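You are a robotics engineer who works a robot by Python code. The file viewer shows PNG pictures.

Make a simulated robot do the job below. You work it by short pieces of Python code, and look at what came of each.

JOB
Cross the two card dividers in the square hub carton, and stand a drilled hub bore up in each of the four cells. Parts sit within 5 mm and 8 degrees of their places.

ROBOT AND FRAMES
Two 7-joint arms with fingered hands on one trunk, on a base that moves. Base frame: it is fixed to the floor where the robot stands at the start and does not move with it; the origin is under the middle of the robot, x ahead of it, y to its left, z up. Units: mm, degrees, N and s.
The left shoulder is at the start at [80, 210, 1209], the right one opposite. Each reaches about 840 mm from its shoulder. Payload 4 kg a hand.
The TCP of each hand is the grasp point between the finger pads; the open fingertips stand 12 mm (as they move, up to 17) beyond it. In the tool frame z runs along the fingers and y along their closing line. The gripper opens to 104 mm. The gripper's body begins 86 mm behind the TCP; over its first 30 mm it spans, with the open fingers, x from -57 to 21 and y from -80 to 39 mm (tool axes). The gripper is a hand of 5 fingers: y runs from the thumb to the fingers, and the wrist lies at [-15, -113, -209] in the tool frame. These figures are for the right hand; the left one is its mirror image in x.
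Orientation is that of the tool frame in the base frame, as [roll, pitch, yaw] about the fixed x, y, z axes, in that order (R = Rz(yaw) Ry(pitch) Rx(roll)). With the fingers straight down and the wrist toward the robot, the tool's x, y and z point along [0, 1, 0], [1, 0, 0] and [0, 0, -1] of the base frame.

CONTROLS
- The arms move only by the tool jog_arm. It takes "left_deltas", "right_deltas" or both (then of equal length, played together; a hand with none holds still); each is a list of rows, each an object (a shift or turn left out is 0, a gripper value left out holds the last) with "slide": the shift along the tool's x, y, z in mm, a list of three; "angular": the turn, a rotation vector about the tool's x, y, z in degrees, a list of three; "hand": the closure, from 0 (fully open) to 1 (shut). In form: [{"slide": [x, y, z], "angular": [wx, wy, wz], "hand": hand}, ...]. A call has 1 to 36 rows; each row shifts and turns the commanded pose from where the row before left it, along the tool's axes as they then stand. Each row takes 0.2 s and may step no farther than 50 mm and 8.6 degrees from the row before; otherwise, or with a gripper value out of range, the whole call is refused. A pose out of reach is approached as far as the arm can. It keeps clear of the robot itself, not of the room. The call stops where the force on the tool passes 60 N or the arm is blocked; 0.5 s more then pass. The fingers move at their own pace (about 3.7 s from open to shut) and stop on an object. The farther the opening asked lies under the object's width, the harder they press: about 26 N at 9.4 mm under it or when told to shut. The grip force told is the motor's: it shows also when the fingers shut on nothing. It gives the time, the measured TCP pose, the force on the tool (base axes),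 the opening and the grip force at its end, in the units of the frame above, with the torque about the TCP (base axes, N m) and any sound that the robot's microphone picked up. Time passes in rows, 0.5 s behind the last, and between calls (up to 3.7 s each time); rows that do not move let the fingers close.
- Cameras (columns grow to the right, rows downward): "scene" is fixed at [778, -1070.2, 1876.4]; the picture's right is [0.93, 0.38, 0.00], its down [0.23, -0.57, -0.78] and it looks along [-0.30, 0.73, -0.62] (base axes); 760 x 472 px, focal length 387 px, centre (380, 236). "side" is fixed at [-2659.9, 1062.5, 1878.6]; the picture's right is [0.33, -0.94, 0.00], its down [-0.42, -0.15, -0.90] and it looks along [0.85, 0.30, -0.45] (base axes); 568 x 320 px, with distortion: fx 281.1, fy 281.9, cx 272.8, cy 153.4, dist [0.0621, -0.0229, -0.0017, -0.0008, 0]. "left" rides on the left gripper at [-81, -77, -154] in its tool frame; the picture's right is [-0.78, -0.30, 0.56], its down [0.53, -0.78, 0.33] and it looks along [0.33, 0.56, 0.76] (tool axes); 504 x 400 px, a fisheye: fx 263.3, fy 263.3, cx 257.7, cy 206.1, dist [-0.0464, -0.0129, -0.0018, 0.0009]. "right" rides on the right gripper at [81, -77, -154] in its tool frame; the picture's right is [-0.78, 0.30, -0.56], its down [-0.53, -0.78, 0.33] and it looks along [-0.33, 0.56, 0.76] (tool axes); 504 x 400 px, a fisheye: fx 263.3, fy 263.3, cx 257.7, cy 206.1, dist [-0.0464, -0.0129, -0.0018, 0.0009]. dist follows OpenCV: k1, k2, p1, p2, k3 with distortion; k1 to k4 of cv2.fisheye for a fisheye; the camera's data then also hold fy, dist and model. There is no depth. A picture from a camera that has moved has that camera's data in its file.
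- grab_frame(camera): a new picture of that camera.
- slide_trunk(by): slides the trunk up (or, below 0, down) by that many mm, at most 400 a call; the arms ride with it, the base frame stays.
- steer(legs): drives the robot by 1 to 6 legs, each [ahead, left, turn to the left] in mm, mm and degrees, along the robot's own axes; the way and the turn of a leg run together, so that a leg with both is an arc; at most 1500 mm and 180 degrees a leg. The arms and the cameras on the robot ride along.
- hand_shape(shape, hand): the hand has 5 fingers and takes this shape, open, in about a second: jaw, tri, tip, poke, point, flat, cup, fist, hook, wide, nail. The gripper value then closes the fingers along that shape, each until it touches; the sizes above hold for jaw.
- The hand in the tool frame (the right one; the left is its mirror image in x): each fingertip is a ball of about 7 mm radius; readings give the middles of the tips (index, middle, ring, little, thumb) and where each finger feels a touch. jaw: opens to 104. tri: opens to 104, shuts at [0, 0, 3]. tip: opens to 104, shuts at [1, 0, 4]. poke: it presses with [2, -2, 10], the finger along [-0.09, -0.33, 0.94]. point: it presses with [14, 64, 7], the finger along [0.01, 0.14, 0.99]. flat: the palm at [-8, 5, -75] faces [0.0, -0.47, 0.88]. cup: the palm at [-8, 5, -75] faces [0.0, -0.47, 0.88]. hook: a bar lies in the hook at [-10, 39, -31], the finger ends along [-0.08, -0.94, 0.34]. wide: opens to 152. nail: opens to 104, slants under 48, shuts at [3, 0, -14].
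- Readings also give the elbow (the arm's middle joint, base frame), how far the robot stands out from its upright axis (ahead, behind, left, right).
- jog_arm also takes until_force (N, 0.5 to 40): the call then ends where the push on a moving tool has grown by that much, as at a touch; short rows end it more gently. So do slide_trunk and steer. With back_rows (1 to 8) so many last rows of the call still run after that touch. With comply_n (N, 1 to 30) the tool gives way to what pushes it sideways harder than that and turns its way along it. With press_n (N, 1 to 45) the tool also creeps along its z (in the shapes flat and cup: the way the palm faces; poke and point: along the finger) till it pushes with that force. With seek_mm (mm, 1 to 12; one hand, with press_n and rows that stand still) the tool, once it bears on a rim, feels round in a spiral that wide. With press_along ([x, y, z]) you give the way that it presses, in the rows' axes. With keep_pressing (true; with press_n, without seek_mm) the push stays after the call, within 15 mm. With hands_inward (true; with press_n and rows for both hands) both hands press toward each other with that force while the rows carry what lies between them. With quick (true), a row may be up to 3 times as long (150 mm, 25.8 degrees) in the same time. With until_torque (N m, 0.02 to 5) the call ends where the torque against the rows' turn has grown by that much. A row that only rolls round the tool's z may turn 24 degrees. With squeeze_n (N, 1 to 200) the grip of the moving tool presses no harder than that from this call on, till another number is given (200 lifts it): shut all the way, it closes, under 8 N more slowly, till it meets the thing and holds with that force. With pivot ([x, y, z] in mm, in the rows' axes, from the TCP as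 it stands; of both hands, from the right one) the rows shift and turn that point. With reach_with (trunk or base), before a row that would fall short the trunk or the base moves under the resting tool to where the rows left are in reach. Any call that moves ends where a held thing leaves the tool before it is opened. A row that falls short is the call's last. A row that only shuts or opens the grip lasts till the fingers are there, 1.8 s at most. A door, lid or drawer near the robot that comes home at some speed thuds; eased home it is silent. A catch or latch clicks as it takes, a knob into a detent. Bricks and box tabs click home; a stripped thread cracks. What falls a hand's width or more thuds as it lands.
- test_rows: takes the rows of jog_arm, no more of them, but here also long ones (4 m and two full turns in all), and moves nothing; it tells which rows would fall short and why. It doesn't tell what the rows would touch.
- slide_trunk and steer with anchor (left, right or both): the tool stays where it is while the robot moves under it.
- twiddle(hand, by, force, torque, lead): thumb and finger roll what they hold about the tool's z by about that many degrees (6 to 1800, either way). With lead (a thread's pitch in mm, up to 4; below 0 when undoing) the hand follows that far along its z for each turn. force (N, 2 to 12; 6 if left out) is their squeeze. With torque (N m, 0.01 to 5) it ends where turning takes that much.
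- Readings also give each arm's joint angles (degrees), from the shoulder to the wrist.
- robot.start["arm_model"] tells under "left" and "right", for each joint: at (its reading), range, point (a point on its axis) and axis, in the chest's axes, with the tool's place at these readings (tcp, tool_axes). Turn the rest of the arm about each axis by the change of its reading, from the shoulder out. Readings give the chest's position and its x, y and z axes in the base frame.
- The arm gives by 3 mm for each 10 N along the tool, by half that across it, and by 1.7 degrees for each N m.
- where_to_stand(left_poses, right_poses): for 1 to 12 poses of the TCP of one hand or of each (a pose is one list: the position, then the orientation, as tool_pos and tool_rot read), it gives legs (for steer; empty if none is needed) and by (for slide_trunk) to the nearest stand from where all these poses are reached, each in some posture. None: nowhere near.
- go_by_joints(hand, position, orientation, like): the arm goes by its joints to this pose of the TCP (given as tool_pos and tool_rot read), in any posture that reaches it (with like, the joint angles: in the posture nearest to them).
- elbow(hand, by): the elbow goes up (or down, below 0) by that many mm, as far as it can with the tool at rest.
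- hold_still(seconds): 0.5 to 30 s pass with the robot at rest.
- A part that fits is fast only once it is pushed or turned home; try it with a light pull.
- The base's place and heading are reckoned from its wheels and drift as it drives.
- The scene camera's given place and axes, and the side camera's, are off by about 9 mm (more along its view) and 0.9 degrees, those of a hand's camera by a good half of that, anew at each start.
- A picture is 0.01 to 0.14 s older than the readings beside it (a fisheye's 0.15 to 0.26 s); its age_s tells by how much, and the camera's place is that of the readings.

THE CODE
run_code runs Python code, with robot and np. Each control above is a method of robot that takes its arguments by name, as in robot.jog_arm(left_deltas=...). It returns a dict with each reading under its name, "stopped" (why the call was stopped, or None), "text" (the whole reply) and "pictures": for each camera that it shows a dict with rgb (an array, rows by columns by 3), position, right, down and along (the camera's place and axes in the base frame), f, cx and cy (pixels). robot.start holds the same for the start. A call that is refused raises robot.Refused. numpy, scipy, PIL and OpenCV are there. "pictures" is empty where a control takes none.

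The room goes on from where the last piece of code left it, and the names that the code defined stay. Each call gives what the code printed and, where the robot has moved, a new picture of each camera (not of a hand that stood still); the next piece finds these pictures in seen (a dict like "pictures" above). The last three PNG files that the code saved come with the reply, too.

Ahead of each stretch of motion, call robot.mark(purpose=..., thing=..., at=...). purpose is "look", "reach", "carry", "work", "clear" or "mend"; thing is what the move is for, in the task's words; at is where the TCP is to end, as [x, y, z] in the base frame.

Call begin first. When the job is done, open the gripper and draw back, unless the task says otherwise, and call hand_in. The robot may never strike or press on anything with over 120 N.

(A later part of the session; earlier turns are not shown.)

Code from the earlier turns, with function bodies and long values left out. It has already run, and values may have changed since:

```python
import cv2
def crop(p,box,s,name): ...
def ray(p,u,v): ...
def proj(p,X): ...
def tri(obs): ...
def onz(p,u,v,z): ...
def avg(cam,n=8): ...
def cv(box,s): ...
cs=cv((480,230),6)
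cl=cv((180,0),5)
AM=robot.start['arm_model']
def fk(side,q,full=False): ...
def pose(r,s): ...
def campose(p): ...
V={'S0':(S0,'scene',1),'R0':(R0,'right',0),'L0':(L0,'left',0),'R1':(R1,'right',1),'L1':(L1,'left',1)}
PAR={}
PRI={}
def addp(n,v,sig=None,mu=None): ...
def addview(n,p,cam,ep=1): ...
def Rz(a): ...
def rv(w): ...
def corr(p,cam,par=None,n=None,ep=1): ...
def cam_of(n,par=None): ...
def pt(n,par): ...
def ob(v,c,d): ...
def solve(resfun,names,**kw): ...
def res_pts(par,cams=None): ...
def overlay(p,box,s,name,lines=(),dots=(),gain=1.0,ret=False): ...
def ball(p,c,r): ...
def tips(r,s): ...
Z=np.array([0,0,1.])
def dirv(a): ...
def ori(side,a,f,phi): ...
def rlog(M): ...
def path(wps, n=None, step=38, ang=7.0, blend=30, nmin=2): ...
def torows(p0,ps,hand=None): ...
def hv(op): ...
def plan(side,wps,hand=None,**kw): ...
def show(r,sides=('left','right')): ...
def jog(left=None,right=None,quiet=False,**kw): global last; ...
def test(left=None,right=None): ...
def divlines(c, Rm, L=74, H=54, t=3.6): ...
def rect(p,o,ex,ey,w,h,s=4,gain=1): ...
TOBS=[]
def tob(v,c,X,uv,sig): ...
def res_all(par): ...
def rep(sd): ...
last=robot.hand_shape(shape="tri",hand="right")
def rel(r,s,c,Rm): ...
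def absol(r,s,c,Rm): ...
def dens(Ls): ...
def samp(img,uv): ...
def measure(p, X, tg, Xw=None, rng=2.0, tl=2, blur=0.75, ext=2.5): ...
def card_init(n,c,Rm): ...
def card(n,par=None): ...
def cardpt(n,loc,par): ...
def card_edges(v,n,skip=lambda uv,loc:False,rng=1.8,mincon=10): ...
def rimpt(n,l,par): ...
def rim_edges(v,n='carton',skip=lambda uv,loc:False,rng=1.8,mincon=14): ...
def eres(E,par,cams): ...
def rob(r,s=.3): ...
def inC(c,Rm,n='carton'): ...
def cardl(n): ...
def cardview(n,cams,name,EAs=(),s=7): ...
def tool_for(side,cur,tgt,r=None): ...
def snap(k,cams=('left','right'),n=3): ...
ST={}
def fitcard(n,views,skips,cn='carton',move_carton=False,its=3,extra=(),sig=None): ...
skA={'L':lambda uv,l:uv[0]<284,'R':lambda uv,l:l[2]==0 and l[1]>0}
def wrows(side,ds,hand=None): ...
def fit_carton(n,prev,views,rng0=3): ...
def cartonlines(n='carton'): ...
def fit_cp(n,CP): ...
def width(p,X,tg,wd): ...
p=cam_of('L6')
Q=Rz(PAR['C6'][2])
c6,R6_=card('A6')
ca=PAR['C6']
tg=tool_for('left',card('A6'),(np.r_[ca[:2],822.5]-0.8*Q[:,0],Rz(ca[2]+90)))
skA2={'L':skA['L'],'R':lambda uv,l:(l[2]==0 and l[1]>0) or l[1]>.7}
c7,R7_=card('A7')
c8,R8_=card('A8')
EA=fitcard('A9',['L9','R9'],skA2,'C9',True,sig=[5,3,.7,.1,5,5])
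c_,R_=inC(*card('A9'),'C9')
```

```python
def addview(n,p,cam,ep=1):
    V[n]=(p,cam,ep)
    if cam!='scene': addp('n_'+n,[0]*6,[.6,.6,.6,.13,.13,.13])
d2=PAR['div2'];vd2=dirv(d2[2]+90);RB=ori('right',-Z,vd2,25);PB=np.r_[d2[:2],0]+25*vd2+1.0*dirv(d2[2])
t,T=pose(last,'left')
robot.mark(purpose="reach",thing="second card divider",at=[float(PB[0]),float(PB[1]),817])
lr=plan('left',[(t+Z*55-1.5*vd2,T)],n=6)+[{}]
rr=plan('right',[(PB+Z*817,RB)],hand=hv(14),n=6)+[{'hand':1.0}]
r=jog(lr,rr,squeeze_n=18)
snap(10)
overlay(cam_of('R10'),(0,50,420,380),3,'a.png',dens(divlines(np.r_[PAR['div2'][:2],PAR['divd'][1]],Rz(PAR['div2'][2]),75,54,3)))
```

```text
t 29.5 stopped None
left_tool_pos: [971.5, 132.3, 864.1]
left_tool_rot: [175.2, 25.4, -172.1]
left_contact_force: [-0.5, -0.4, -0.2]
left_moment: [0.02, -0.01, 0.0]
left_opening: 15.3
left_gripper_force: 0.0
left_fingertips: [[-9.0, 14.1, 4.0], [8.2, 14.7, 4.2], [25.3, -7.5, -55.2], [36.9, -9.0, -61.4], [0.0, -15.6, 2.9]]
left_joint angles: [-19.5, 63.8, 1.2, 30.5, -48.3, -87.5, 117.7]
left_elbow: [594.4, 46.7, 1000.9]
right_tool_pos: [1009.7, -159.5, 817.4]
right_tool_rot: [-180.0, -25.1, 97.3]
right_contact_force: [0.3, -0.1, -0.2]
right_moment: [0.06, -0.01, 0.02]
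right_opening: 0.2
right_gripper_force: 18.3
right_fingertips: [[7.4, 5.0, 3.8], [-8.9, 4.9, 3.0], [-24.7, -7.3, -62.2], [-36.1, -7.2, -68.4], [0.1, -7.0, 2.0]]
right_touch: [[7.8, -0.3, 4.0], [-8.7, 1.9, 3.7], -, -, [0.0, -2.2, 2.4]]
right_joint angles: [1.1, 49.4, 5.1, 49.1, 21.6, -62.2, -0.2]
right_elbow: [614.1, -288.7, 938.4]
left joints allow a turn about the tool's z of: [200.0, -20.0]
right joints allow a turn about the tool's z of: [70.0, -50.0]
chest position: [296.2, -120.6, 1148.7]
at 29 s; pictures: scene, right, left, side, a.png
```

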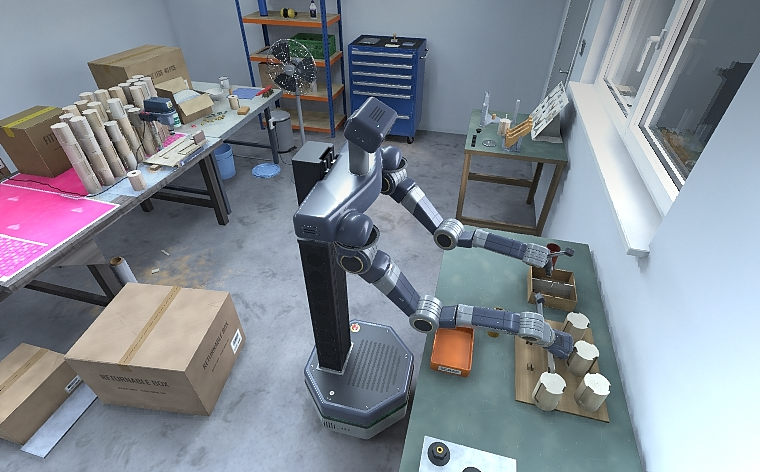

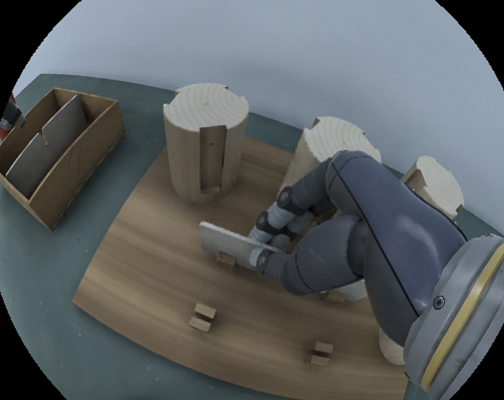

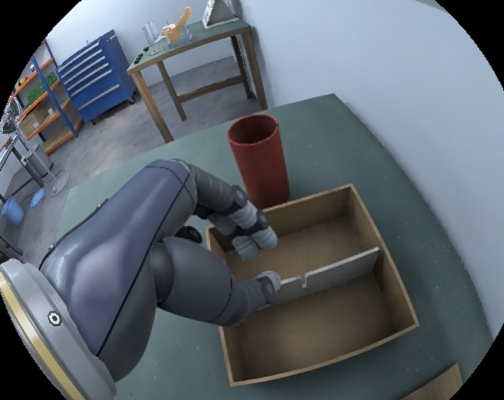

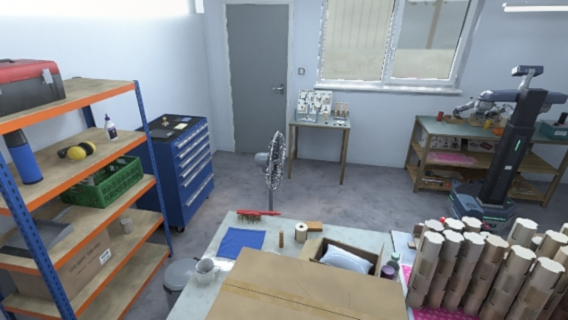

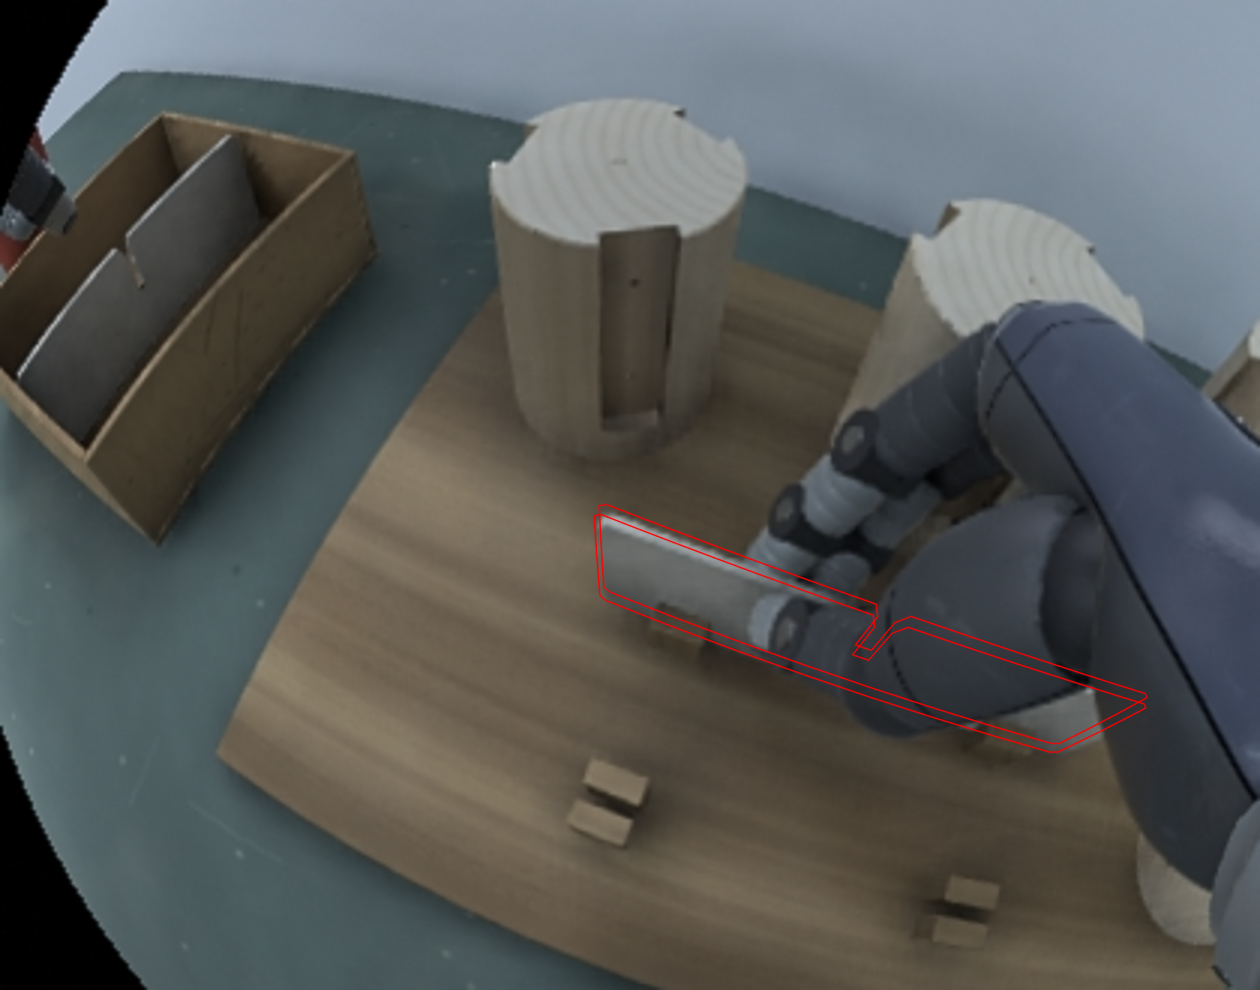

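```python
ob('R10',cv((0,50),3),{'hub1':(619,161),'hub2':(1033,279),'b nl':(217,752)})
U=dirv(8.0);Vd=dirv(98.0);CH=np.array([296,-121,0.])
def W(u,v,z): return CH+u*U+v*Vd+z*Z
TUBES={'yellow':np.array([826,-139,873.]),'red':np.array([980,278,872.])}
def rows2poses(side,rows,p0=None):
    p,R=p0 or pose(last,side);out=[]
    for r_ in rows:
        p=p+R@np.array(r_.get('slide',[0,0,0]));R=R@rv(r_.get('angular',[0,0,0]));out.append((p,R))
    return out
def simarm(side,poses,q=None,verbose=True,dz=0):
    q=np.array(last[side+'_joint angles'] if q is None else q,float);c=np.array(last['chest position'])+dz*Z;C=np.array(last['chest axes']).T
    rg=np.array(AM[side]['range']);Q=[];info=[]
    for p,R in poses:
        pc=C.T@(p-c);Rc=C.T@R
        for it in range(12):
            P_,T_,pp,aa=fk(side,q,True);e=np.r_[pc-P_,200*np.radians(rlog(Rc@T_.T))]
            J=np.vstack([np.cross(aa,P_-pp).T,200*aa.T])
            dq=J.T@np.linalg.solve(J@J.T+100*np.eye(6),e);q=np.clip(q+np.clip(np.degrees(dq),-8,8),rg[:,0],rg[:,1])
        el=C@pp[3]+c;wr=C@pp[5]+c;fl=wr+R@np.array([0,.6,.8])*150
        pts_=np.vstack([np.linspace(el,wr,12),np.linspace(wr,fl,8)]);cl_=1e9
        for tb in TUBES.values():
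            d=np.hypot(np.maximum(np.linalg.norm(pts_[:,:2]-tb[:2],axis=1)-27,0),np.maximum(pts_[:,2]-tb[2],0)).min()-48;cl_=min(cl_,d)
        Q.append(q.copy());info.append((np.linalg.norm(e),cl_,el[2],wr[2]))
    Q=np.array(Q);info=np.array(info)
    if verbose: print(side,'err %.1f tube clr %.0f elbow z %.0f wrist z %.0f'%(info[:,0].max(),info[:,1].min(),info[:,2].min(),info[:,3].min()),'\n  min',Q.min(0).round(),'max',Q.max(0).round(),'end',Q[-1].round())
    return Q,info
X,e=tri([(cam_of('R1'),*cv((30,20),4)(129,707)),(cam_of('L1'),*cv((305,0),6)(988,786)),(cam_of('S0'),*cs(116,493))]);print(X,e);TUBES['yellow']=X
X,e=tri([(cam_of('L4'),244,132),(cam_of('L0'),*cl(83,604)),(cam_of('S0'),*cs(441,103))]);print(X,e);TUBES['red']=X
B_t=rel(last,'right',np.r_[PAR['div2'][:2],PAR['divd'][1]],Rz(PAR['div2'][2]))
t,T=pose(last,'right');RH=ori('right',Vd,Z,25);LH=ori('left',-Vd,Z,0)
rr=plan('right',[(t+Z*55,T),(W(680,-95,960),T@rv(rlog(T.T@RH)*.22)),(W(620,-18,1075),RH)],blend=22)
t,T=pose(last,'left')
lr=plan('left',[(t+Z*50-10*U,T@rv(rlog(T.T@LH)*.1)),(W(620,60,1050),LH)],hand=hv(24),n=len(rr)+1)
rr=plan('right',[(pose(last,'right')[0]+Z*55,pose(last,'right')[1]),(W(680,-95,960),pose(last,'right')[1]@rv(rlog(pose(last,'right')[1].T@RH)*.22)),(W(620,-18,1075),RH)],blend=22,n=len(lr))
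def mx(rows): return len(rows),round(max(np.linalg.norm(r_.get('slide',[0])) for r_ in rows),1),round(max(np.linalg.norm(r_.get('angular',[0])) for r_ in rows),1)
print(mx(lr),mx(rr))
simarm('left',rows2poses('left',lr));simarm('right',rows2poses('right',rr));test(lr,rr)
```

```text
[ 830.1  -137.11  871.88] [0.7, 0.6, 0.8]
[981.26 278.54 871.01] [1.5, 1.6, 2.7]
(17, np.float64(24.5), np.float64(7.2)) (17, np.float64(34.9), np.float64(6.5))
left err 0.0 tube clr 133 elbow z 892 wrist z 1035 
  min [-19.  35.   2.  37. -47. -88.  24.] max [ -5.  61.  21.  92.  68. -66. 114.] end [ -5.  39.  21.  76.  68. -71.  24.]
right err 0.0 tube clr 79 elbow z 900 wrist z 973 
  min [-25.  37.   5.  50.  21. -78.   0.] max [  1.  53.  40.  71.  84. -62.  18.] end [-25.  37.  40.  71.  84. -62.  17.]
every row is in reach
left fingertips at the last pose, as now bent (base frame): [[916.0, 25.0, 1060.0], [916.0, 25.0, 1043.0], [887.0, 80.0, 1026.0], [884.0, 86.0, 1014.0], [887.0, 22.0, 1051.0]]
right fingertips at the last pose, as now bent (base frame): [[917.0, -51.0, 1082.0], [917.0, -45.0, 1067.0], [912.0, -98.0, 1025.0], [912.0, -99.0, 1013.0], [905.0, -51.0, 1075.0]]
at 29 s; pictures: scene, side
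```

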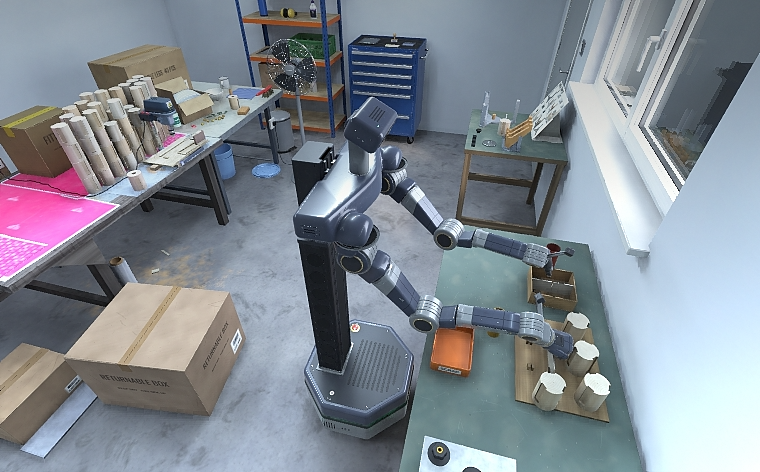

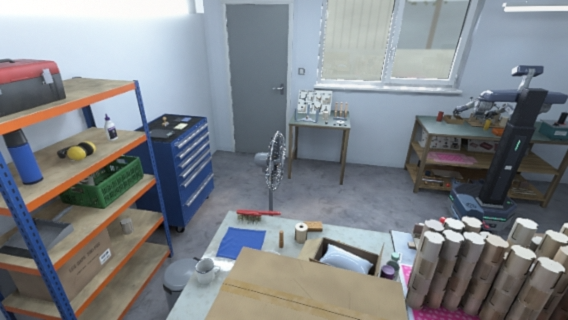

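```python
robot.mark(purpose="carry",thing="second card divider",at=[float(x) for x in W(620,-18,1075)])
r=jog(lr,rr)
snap(11,('left','right','scene'))
card_init('B11',*absol(last,'right',*B_t))
overlay(cam_of('L11'),(190,150,440,400),4,'a.png',cardl('B11'))
overlay(cam_of('R11'),(150,150,400,400),4,'b.png',cardl('B11'))
```

```text
t 34.1 stopped None
left_tool_pos: [901.8, 25.3, 1051.2]
left_tool_rot: [-43.0, 89.7, -125.3]
left_contact_force: [0.7, 0.7, -0.2]
left_moment: [0.0, -0.01, 0.02]
left_opening: 24.6
left_gripper_force: 0.1
left_fingertips: [[-9.2, 18.5, 4.1], [8.4, 19.2, 4.1], [25.3, -7.5, -55.2], [36.9, -9.0, -61.4], [-0.2, -20.6, 2.9]]
left_joint angles: [-4.5, 39.0, 19.9, 75.9, 68.7, -71.5, 24.0]
left_elbow: [517.3, 102.7, 902.9]
right_tool_pos: [911.9, -51.4, 1074.4]
right_tool_rot: [0.2, -65.0, -82.1]
right_contact_force: [0.3, -1.0, 0.2]
right_moment: [0.01, 0.0, -0.02]
right_opening: 0.2
right_gripper_force: 17.9
right_fingertips: [[7.4, 5.0, 3.8], [-8.9, 4.9, 3.0], [-25.2, -4.7, -64.7], [-36.6, -6.1, -70.1], [0.1, -7.0, 2.0]]
right_touch: [[7.1, 1.6, 3.8], [-9.2, 0.6, 3.6], -, -, [0.3, -1.8, 2.2]]
right_joint angles: [-24.7, 36.7, 39.2, 71.6, 84.3, -61.3, 17.1]
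right_elbow: [532.9, -216.1, 900.0]
left joints allow a turn about the tool's z of: [80.0, -120.0]
right joints allow a turn about the tool's z of: [120.0, -70.0]
chest position: [295.4, -122.2, 1150.5]
at 34 s; pictures: scene, right, left, side, a.png, b.png
```

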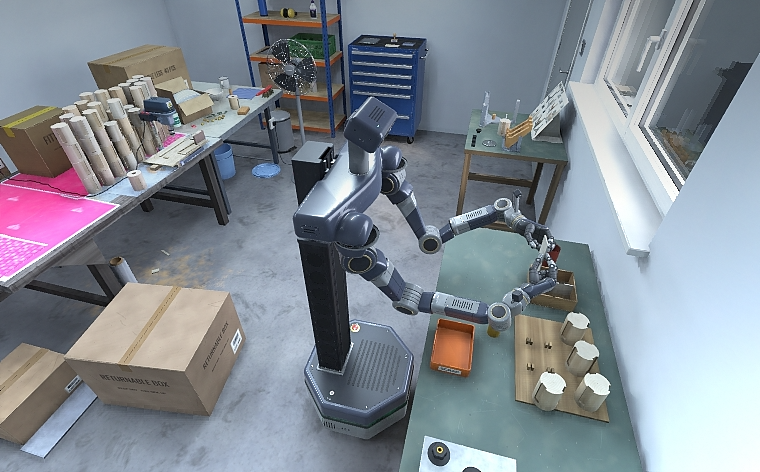

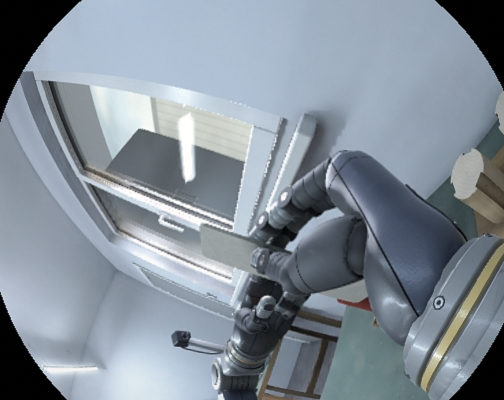

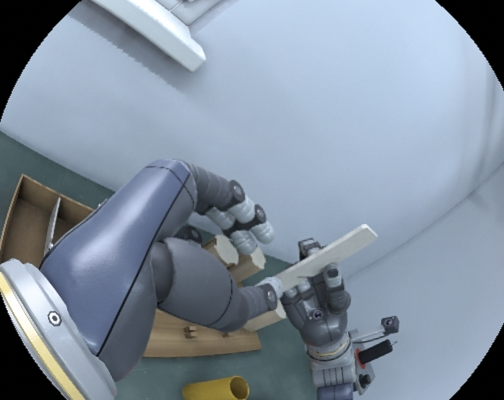

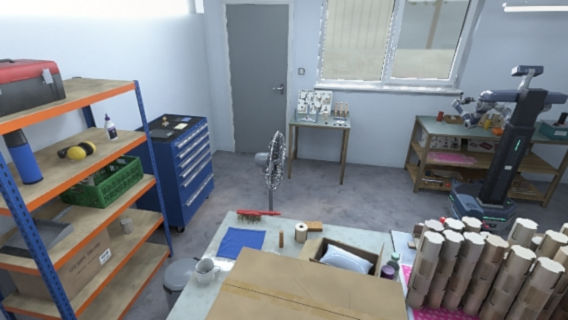

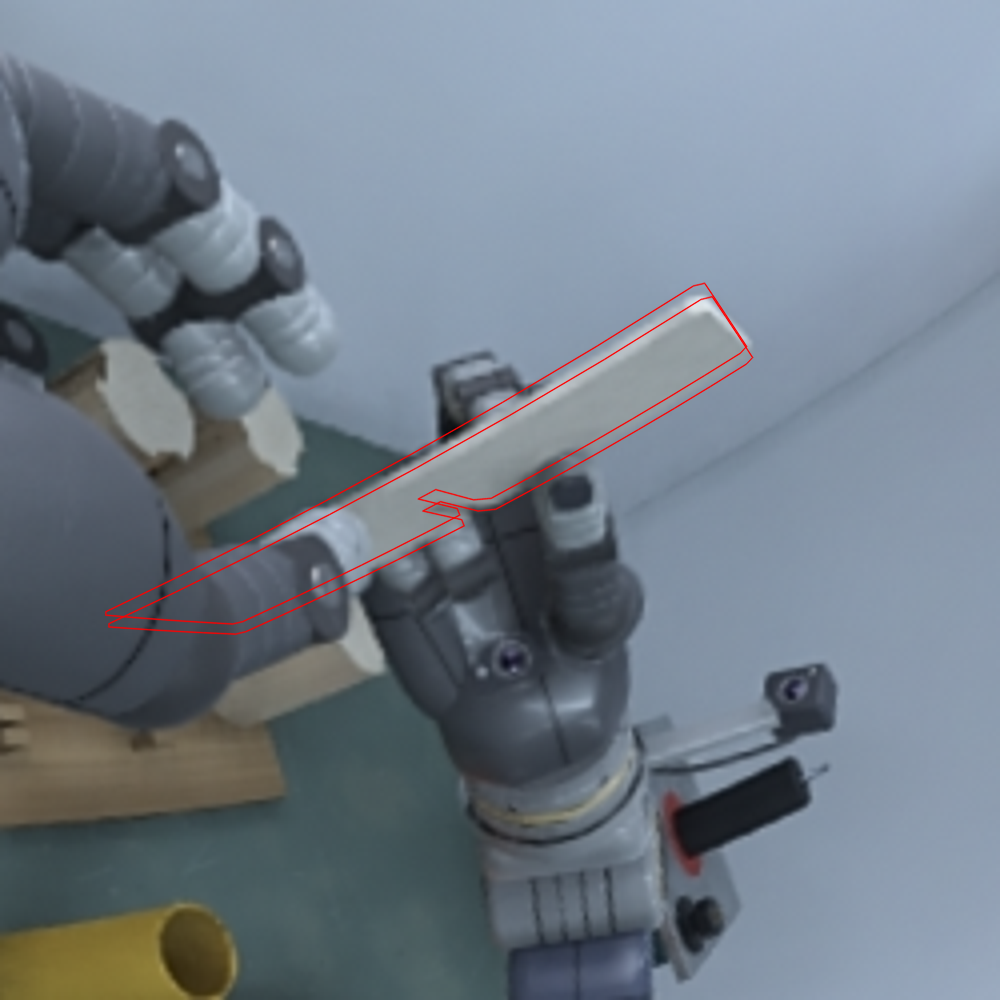

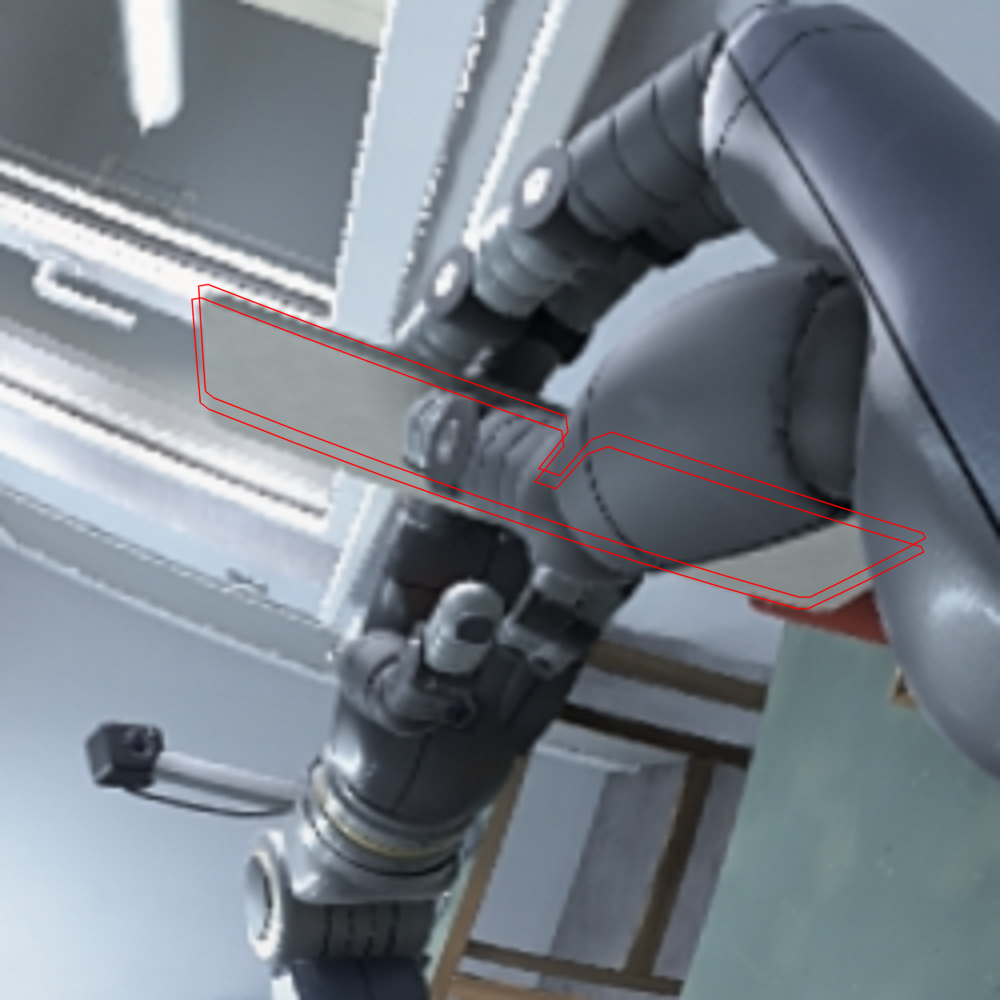

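```python
cL=cv((190,150),4);cR=cv((150,150),4)
fit_cp('B11',[('L11',cL(700,297),(0,1,-1,-.8,.8)),('L11',cL(750,349),(-1.5,1,0,-.8,-.8)),('R11',cR(199,300),(-1.5,1,0,-.8,-.8)),('R11',cR(202,416),(-1.5,1,-1,-.8,.8)),('R11',cR(800,612),(-1.5,-1,-1,.8,.8))])
skB={'L':lambda uv,l:uv[0]<284,'R':lambda uv,l:248<uv[0]<338 or uv[0]>362}
EA=fitcard('B11',['L11','R11'],skB,None)
cB,RB_=card('B11');print(rel(last,'left',cB,RB_))
overlay(cam_of('L11'),(250,200,400,330),6,'a.png',cardl('B11'))
aL=RB_[:,2];fL=RB_[:,1]
LG=ori('left',aL,fL,0)@rv([-3,0,0]);PG=cB-aL*(PAR['cardd'][1]-10.5)-7*fL+1.1*LG[:,1]
print(LG.T@aL,PG-pose(last,'left')[0])
```

```text
[ 0.63 -0.71 -0.8   0.51 -0.38 -0.24  0.22  0.53  0.4   0.08]
[('L11', 21, 0.1), ('R11', 23, 0.13)]
B11 [ 0.99 -1.08  1.52 -2.27  2.88  0.51] [0.61 0.89 1.25 0.45 0.27 0.19]
n_L11 [ 0.11  0.2  -0.06 -0.04  0.02 -0.01] [0.59 0.57 0.6  0.12 0.13 0.13]
n_R11 [ 0.04 -0.12  0.2   0.04 -0.   -0.01] [0.6  0.58 0.56 0.12 0.13 0.13]
(array([ 2.36,  1.17, 87.51]), array([[-0.01, -1.  , -0.04],
       [ 1.  , -0.01,  0.06],
       [-0.06, -0.04,  1.  ]]))
[ 0.   -0.05  1.  ] [  5.83 -44.07 -10.82]
at 34 s; pictures: a.png
```

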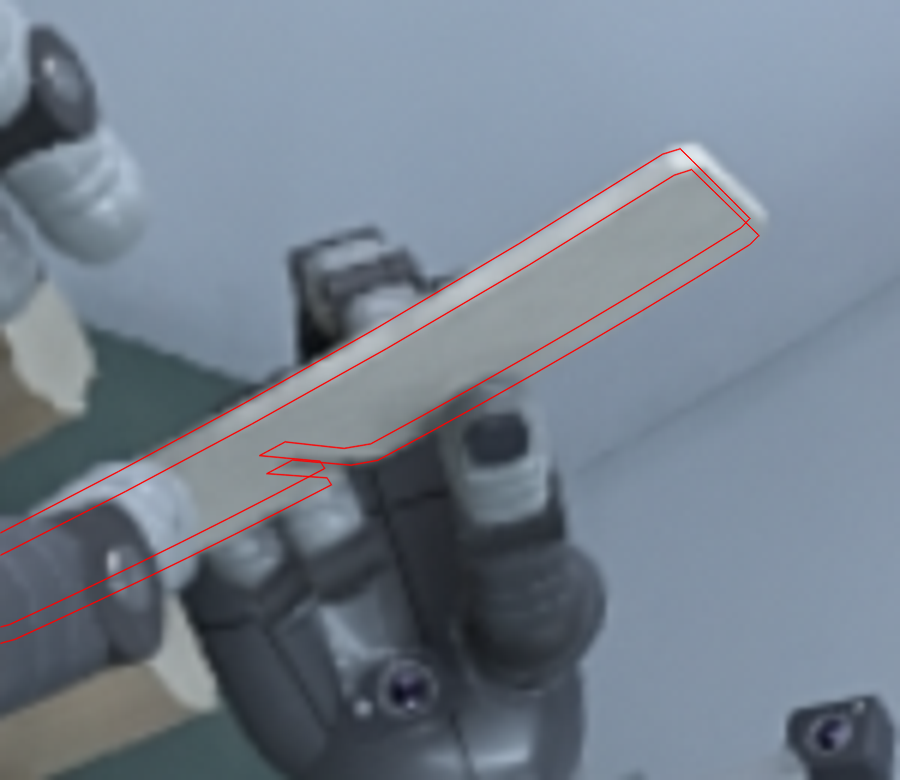

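```python
robot.mark(purpose="reach",thing="second card divider",at=[float(x) for x in PG])
r=jog(left=plan('left',[(PG,LG)],hand=hv(14),n=5)+[{'hand':1.0}],squeeze_n=20)
print(r['right_contact_force'],r['right_touch'])
```

```text
t 37.0 stopped None
left_tool_pos: [906.0, -16.4, 1041.7]
left_tool_rot: [16.1, 87.5, -60.0]
left_contact_force: [0.4, -0.9, 1.3]
left_moment: [-0.01, 0.02, 0.0]
left_opening: 0.2
left_gripper_force: 20.2
left_fingertips: [[-9.8, 4.2, 3.5], [13.7, 5.2, 3.5], [24.9, -7.3, -60.7], [36.3, -8.1, -66.2], [-0.7, -7.3, 2.6]]
left_touch: [[-10.5, 0.6, 4.5], [13.9, 0.0, 2.6], -, -, [-0.3, -3.6, 3.2]]
left_joint angles: [-13.1, 32.7, 19.8, 81.4, 66.6, -57.3, 25.7]
left_elbow: [485.0, 80.6, 888.1]
left joints allow a turn about the tool's z of: [90.0, -140.0]
chest position: [295.2, -122.4, 1150.5]
[0.6, -0.1, -1.6] [[7.6, 0.9, 4.3], [-6.7, -0.4, 3.5], None, None, [0.7, -3.0, 2.3]]
at 37 s; pictures: scene, left, side
```

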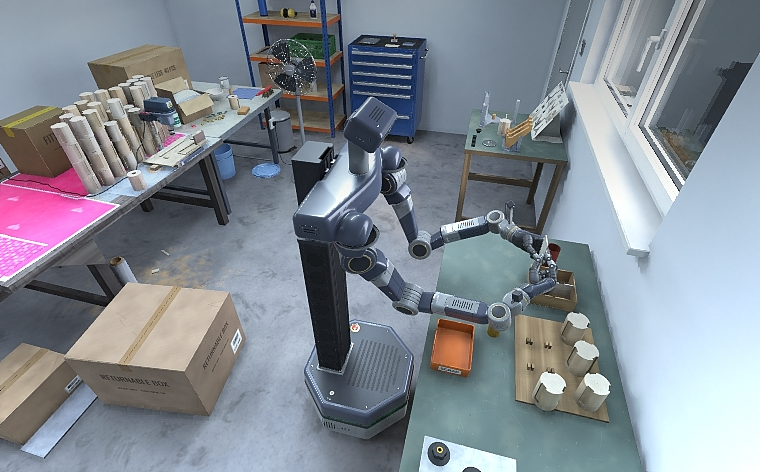

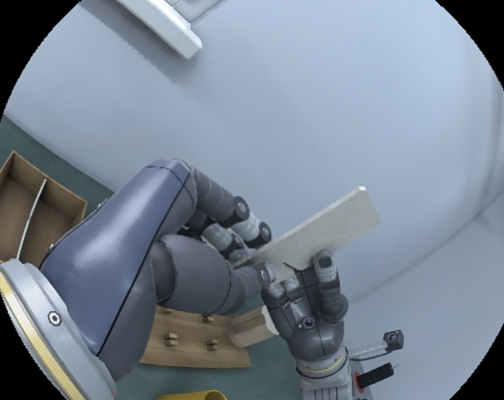

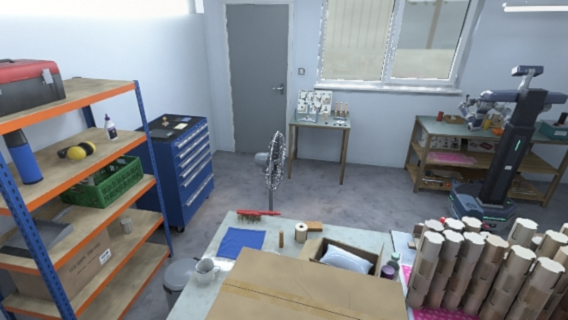

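```python
BL_t=rel(last,'left',*card('B11'))
robot.mark(purpose="clear",thing="second card divider",at=[float(x) for x in W(650,-125,970)])
r=jog(right=[{'hand':hv(24)}],quiet=True)
cA,RA_=card('A9');cA=np.array([999.0,135.6,819.8])
def RBdown(yaw): return np.stack([dirv(yaw),-dirv(yaw+90),-Z],1)
def tool_from(relp,tgt): T=tgt[1]@relp[1].T;return tgt[0]-T@relp[0],T
pL,TL=tool_from(BL_t,(cA+12*Z,RBdown(6.2)))
t,T=pose(last,'left')
lr=plan('left',[(t+30*Vd,T@rv(rlog(T.T@TL)*.03)),(pL+45*Z-10*U,T@rv(rlog(T.T@TL)*.93)),(pL,TL)],blend=20)
t,T=pose(last,'right');RW=ori('right',-Z,Vd,40)
rr=plan('right',[(t-30*Vd,T@rv(rlog(T.T@RW)*.03)),(W(650,-125,970),RW)],blend=20,n=len(lr),hand=hv(86))
print(mx(lr),mx(rr))
simarm('left',rows2poses('left',lr));simarm('right',rows2poses('right',rr));tt=test(lr,rr)
if tt['text'].startswith('every row'):
    robot.mark(purpose="carry",thing="second card divider",at=[float(x) for x in pL-66*Z])
    r=jog(lr,rr)
    snap(12,('left','right','scene'))
    card_init('B12',*absol(last,'left',*BL_t));card_init('A12',cA,Rz(96.6))
    overlay(cam_of('L12'),(190,150,440,400),4,'a.png',cardl('B12')+cardl('A12'))
    overlay(cam_of('R12'),(30,120,230,340),5,'b.png',cardl('B12')+cardl('A12'))
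```

```text
(16, np.float64(27.2), np.float64(6.7)) (16, np.float64(19.8), np.float64(5.4))
left err 0.0 tube clr 89 elbow z 890 wrist z 1021 
  min [-11.  33. -14.  45.   9. -76.   6.] max [  5.  61.  20.  81.  66. -60.  25.] end [  2.  61. -14.  45.   9. -65.   6.]
right err 0.0 tube clr 86 elbow z 902 wrist z 975 
  min [-23.  37.  10.  71.  31. -85.  11.] max [  2.  51.  39.  72.  84. -63.  19.] end [  2.  51.  10.  71.  31. -85.  11.]
every row is in reach
left fingertips at the last pose, as now bent (base frame): [[1003.0, 131.0, 875.0], [1005.0, 151.0, 873.0], [988.0, 166.0, 942.0], [986.0, 178.0, 947.0], [992.0, 141.0, 875.0]]
right fingertips at the last pose, as now bent (base frame): [[975.0, -143.0, 973.0], [977.0, -156.0, 961.0], [959.0, -211.0, 998.0], [959.0, -223.0, 995.0], [938.0, -155.0, 968.0]]
t 42.2 stopped None
left_tool_pos: [997.7, 141.5, 876.4]
left_tool_rot: [176.9, -0.2, 95.9]
left_contact_force: [-1.0, -0.2, -0.3]
left_moment: [0.0, 0.0, 0.02]
left_opening: 0.2
left_gripper_force: 20.1
left_fingertips: [[-9.5, 2.8, 3.3], [7.2, 6.1, 4.3], [25.3, -4.2, -65.0], [37.0, -4.6, -69.7], [0.9, -8.0, 2.9]]
left_touch: [[-8.1, -1.1, 2.6], [8.2, 1.9, 3.7], -, -, [-0.3, -3.6, 3.6]]
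left_joint angles: [2.3, 59.7, -14.0, 47.1, 8.0, -65.6, 6.5]
left_elbow: [585.9, 147.7, 981.8]
right_tool_pos: [958.2, -154.0, 970.0]
right_tool_rot: [-179.7, -40.0, 97.6]
right_contact_force: [-0.1, -0.7, 0.2]
right_moment: [-0.01, 0.02, -0.01]
right_opening: 86.8
right_gripper_force: 0.0
right_fingertips: [[8.7, 50.0, 4.4], [-9.1, 50.1, 3.9], [-24.9, -6.8, -56.2], [-37.2, -7.8, -61.6], [-0.8, -51.2, 3.2]]
right_joint angles: [2.5, 51.2, 9.1, 71.8, 30.8, -85.6, 11.8]
right_elbow: [621.1, -291.2, 949.6]
left joints allow a turn about the tool's z of: [50.0, -60.0]
right joints allow a turn about the tool's z of: [100.0, -80.0]
chest position: [295.9, -122.5, 1150.5]
at 42 s; pictures: scene, right, left, side, a.png, b.png
```

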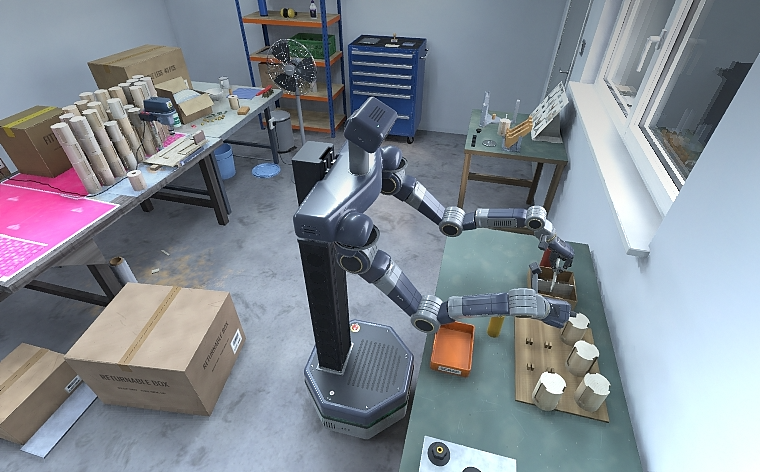

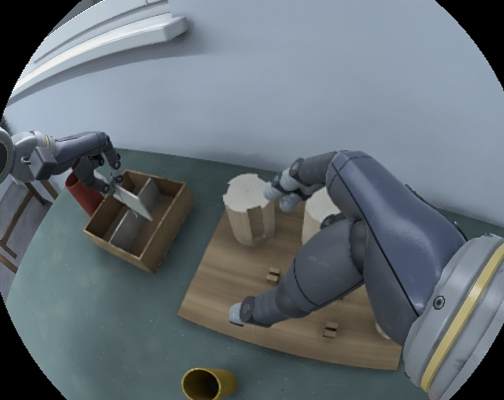

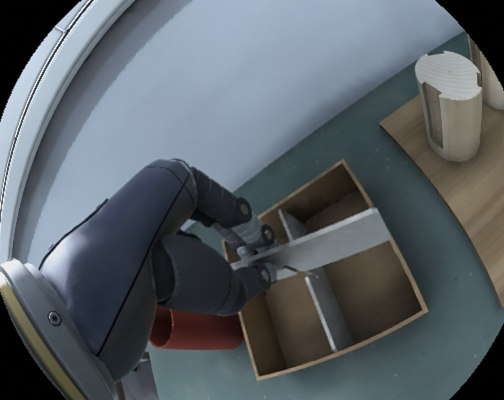

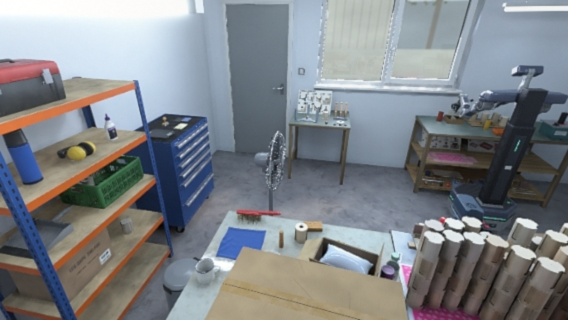

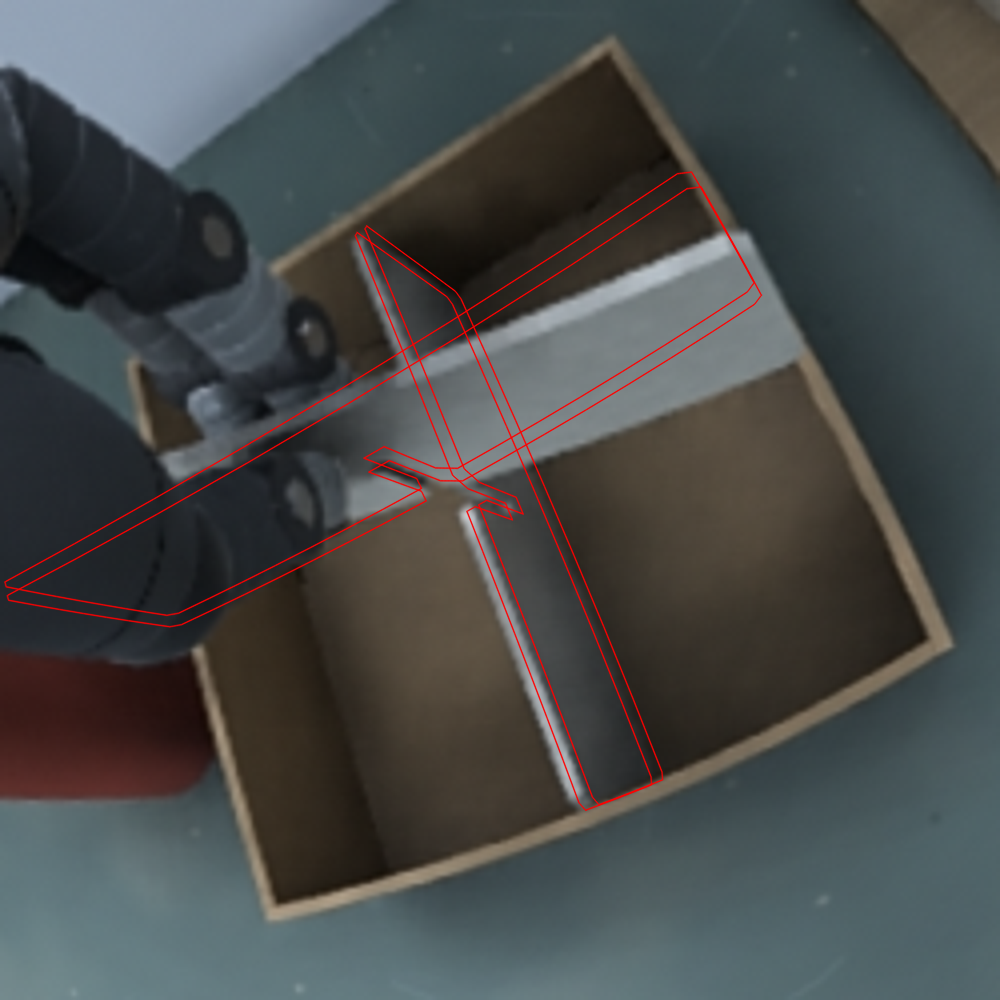

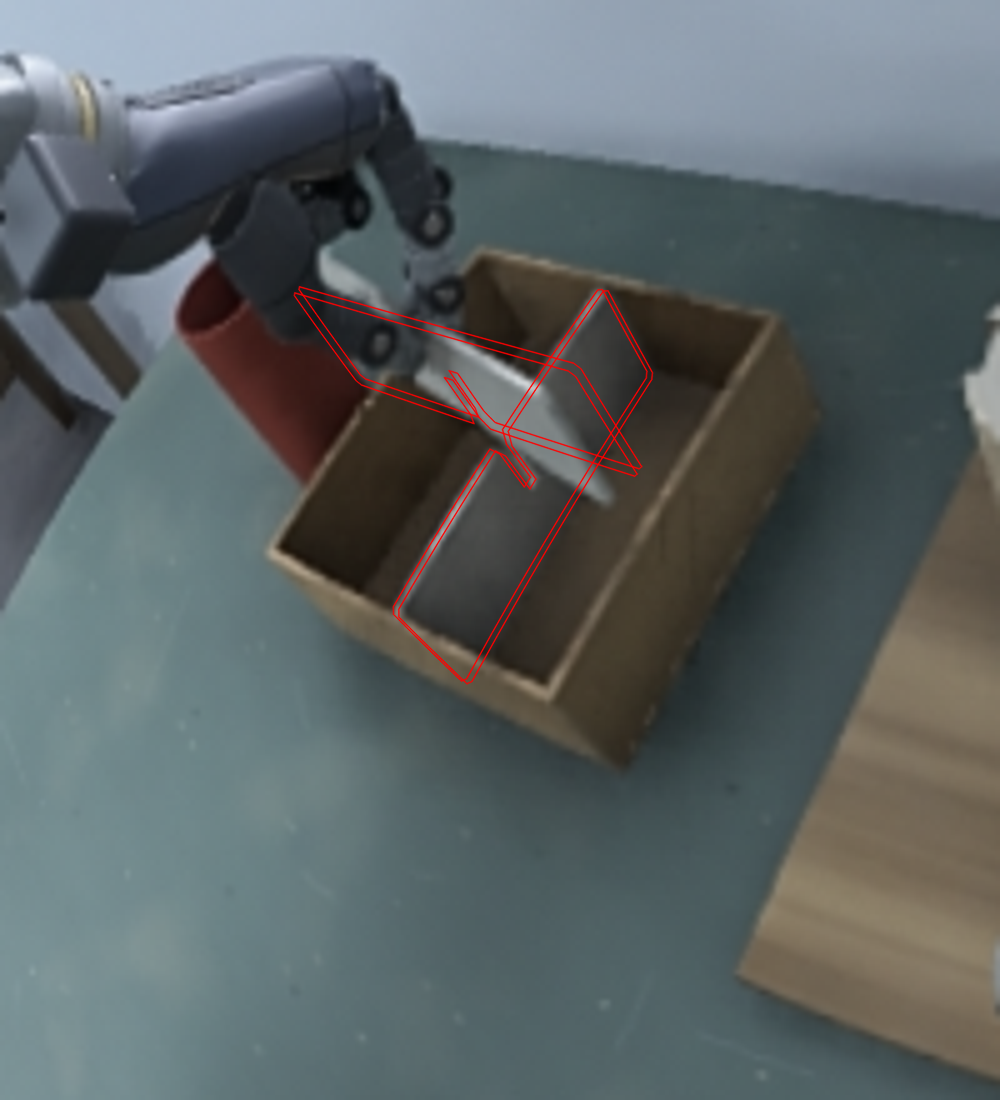

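```python
cL=cv((190,150),4);cR=cv((30,120),5)
ob('R12',cR,{'b nl':(737,971)})
fit_cp('B12',[('L12',cL(735,238),(0,1,-1,-2.5,0)),('L12',cL(803,361),(-1.5,1,0,-.8,-.8)),('L12',cL(374,466),(-1.5,0,-.5,0,0)),('R12',cR(538,386),(0,1,-1,-2.5,0)),('R12',cR(612,503),(0,1,0,-.8,-.8)),('R12',cR(319,254),(0,-1,-1,.8,.8))])
fit_carton('C12','C9',['L9','R9','L10','R10','L12','R12'])
def inpoly(p,n,uv,m=4):
    o=cardpt(n,np.array([(s_*1.5,f,g,0,0) for s_ in (-1,1) for f in (-1,0,1) for g in (0,-1)]),PAR)
    h=cv2.convexHull(proj(p,o).astype(np.float32));return cv2.pointPolygonTest(h,(float(uv[0]),float(uv[1])),True)>-m
PRI['A12']=(np.zeros(6),np.array([5,3,1,.05,.1,5]))
for n_ in list(PRI):
    if n_[:2]=='n_': PRI[n_]=(np.zeros(6),np.array([.6,.6,.6,.13,.13,.13]))
vs=['L0','R0','L1','R1','L2','R2','L3','L4','R4','L5','R5','L9','R9','L10','R10','L12','R12']
E0=[rim_edges(v) for v in ('L0','R0','L1','R1','L4','R4','L5')]+[card_edges(v,'A'+v[1],skA[v[0]]) for v in ('L4','R4','L5','R5')]
for it in range(2):
    pl,pr=cam_of('L12'),cam_of('R12');rg=3 if it==0 else 1.8
    E1=[rim_edges(v,'C12') for v in ('L9','R9','L10','R10','L12','R12')]
    EAa=[card_edges('L9','A12',lambda uv,l:uv[0]<284 or l[2]==-1,rg),card_edges('L10','A12',lambda uv,l:uv[0]<290 or l[2]==-1,rg),card_edges('R9','A12',lambda uv,l:l[1]>0 or l[2]==-1,rg),card_edges('R10','A12',lambda uv,l:l[1]>.85 or l[2]<-.6,rg),
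     card_edges('L12','A12',lambda uv,l:l[2]<0 or inpoly(pl,'B12',uv),rg),card_edges('R12','A12',lambda uv,l:l[2]==-1 or l[1]>.85 or inpoly(pr,'B12',uv),rg)]
    EB=[card_edges('L12','B12',lambda uv,l:uv[0]<295,rg),card_edges('R12','B12',lambda uv,l:-.7<l[1]<.2 or (l[1]<0 and l[2]>-1),rg)]
    EE=[E for E in E0+E1+EAa+EB if len(E[2])]
    def res_full(par):
        cams={n:cam_of(n,par) for n in vs+['S0']}
        return np.concatenate([res_pts(par,cams)*.8]+[(proj(cams[v],X)[0]-uv)/sg for v,X,uv,sg in TOBS]+[rob(eres(E,par,cams)) for E in EE])
    s,sd=solve(res_full,['he_scene','he_left','he_right','drift','carton','zt','board','div1','div2','divd','hub1','hub2','hub3','hub4','hubz','cardd','A4','A5','C12','A12','B12']+['n_'+v for v in vs])
rep(sd);cams={n:cam_of(n) for n in vs}
print([(E[0],len(E[2]),round(float(np.median(abs(eres(E,PAR,cams)))),2)) for E in EE])
for k in ('A12','B12'):
    c_,R_=inC(*card(k),'C12');print(k,c_,np.degrees(R_))
print(rel(last,'left',*card('B12')))
overlay(cam_of('L12'),(230,190,400,360),6,'a.png',cardl('B12')+cardl('A12'))
overlay(cam_of('R12'),(80,160,200,280),8,'b.png',cardl('B12')+cardl('A12'))
```

```text
[-0.79 -0.22  0.11 -0.16  0.65 -0.7  -0.07  1.55 -0.91  0.38 -1.12 -0.06]
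C12 [999.43 134.9    5.71] [0.3  0.28 0.07] [('L9', 52, 0.09), ('R9', 38, 0.06), ('L10', 53, 0.1), ('R10', 44, 0.05), ('L12', 52, 0.1), ('R12', 53, 0.1)]
he_scene [-1.12 -6.91  6.74 -0.8   0.34  0.13] [5.57 5.76 4.81 0.21 0.2  0.23]
he_left [-0.43 -2.79 11.72  0.09 -0.44 -0.06] [0.54 0.48 0.74 0.08 0.1  0.09]
he_right [-2.88  2.   -4.01 -0.18 -0.5   0.12] [0.64 0.6  0.87 0.09 0.1  0.09]
drift [-2.12 -1.15 -0.01] [1.16 2.31 0.14]
carton [999.67 135.28   5.7   77.66 819.6 ] [0.5  0.49 0.11 0.14 0.81]
zt [763.44] [0.97]
board [1038.77 -180.96    7.16  129.32  168.82  770.83] [0.71 0.58 0.11 0.39 0.45 1.01]
div1 [ 954.15 -190.92    7.04] [0.62 0.46 0.25]
div2 [1013.18 -183.61    7.18] [0.68 0.46 0.19]
divd [ 72.57 826.07] [0.25 1.01]
hub1 [1076.31  -68.07] [0.81 0.6 ]
hub2 [1099.82 -180.57] [0.96 0.56]
hub3 [1127.81 -288.15] [1.2  0.81]
hub4 [1010.8  -332.98] [0.92 0.83]
hubz [865.59] [0.96]
cardd [75.19 53.82] [0.34 0.38]
A4 [ 0.59 -1.99 -2.16  2.08  5.82  1.41] [0.58 0.67 0.9  0.4  0.33 0.36]
A5 [ 1.37  1.38 -0.1  -0.04  0.12 -0.39] [1.02 1.07 1.67 0.48 0.38 0.4 ]
C12 [999.62 135.25   5.65] [0.47 0.5  0.12]
A12 [ 0.13  0.27 -0.25 -0.    0.01  0.15] [0.49 0.63 0.79 0.05 0.1  0.16]
B12 [-1.04  0.78 -2.57 -2.73 -1.76 11.7 ] [1.64 4.08 4.28 2.92 0.59 1.08]
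[('L0', 36, 0.07), ('R0', 46, 0.03), ('L1', 55, 0.08), ('R1', 47, 0.04), ('L4', 48, 0.09), ('R4', 36, 0.09), ('L5', 46, 0.12), ('L4', 34, 0.09), ('R4', 46, 0.06), ('L5', 34, 0.05), ('R5', 45, 0.05), ('L9', 52, 0.11), ('R9', 37, 0.06), ('L10', 53, 0.1), ('R10', 44, 0.05), ('L12', 52, 0.09), ('R12', 52, 0.09), ('L9', 19, 0.21), ('L10', 18, 0.05), ('R9', 17, 0.04), ('R10', 24, 0.05), ('L12', 16, 0.06), ('R12', 23, 0.05), ('L12', 18, 0.1), ('R12', 31, 0.12)]
A12 [ -0.86   0.53 819.55] [[ -1.1  -57.29  -0.  ]
 [ 57.29  -1.1    0.01]
 [ -0.01  -0.    57.3 ]]
B12 [ -2.1    0.19 832.97] [[ 56.19 -11.03  -1.83]
 [-11.1  -56.16  -2.37]
 [ -1.34   2.68 -57.22]]
(array([-6.37, -3.18, 43.3 ]), array([[-0.2 , -0.98, -0.04],
       [ 0.98, -0.19, -0.09],
       [ 0.08, -0.06,  1.  ]]))
at 42 s; pictures: a.png, b.png
```

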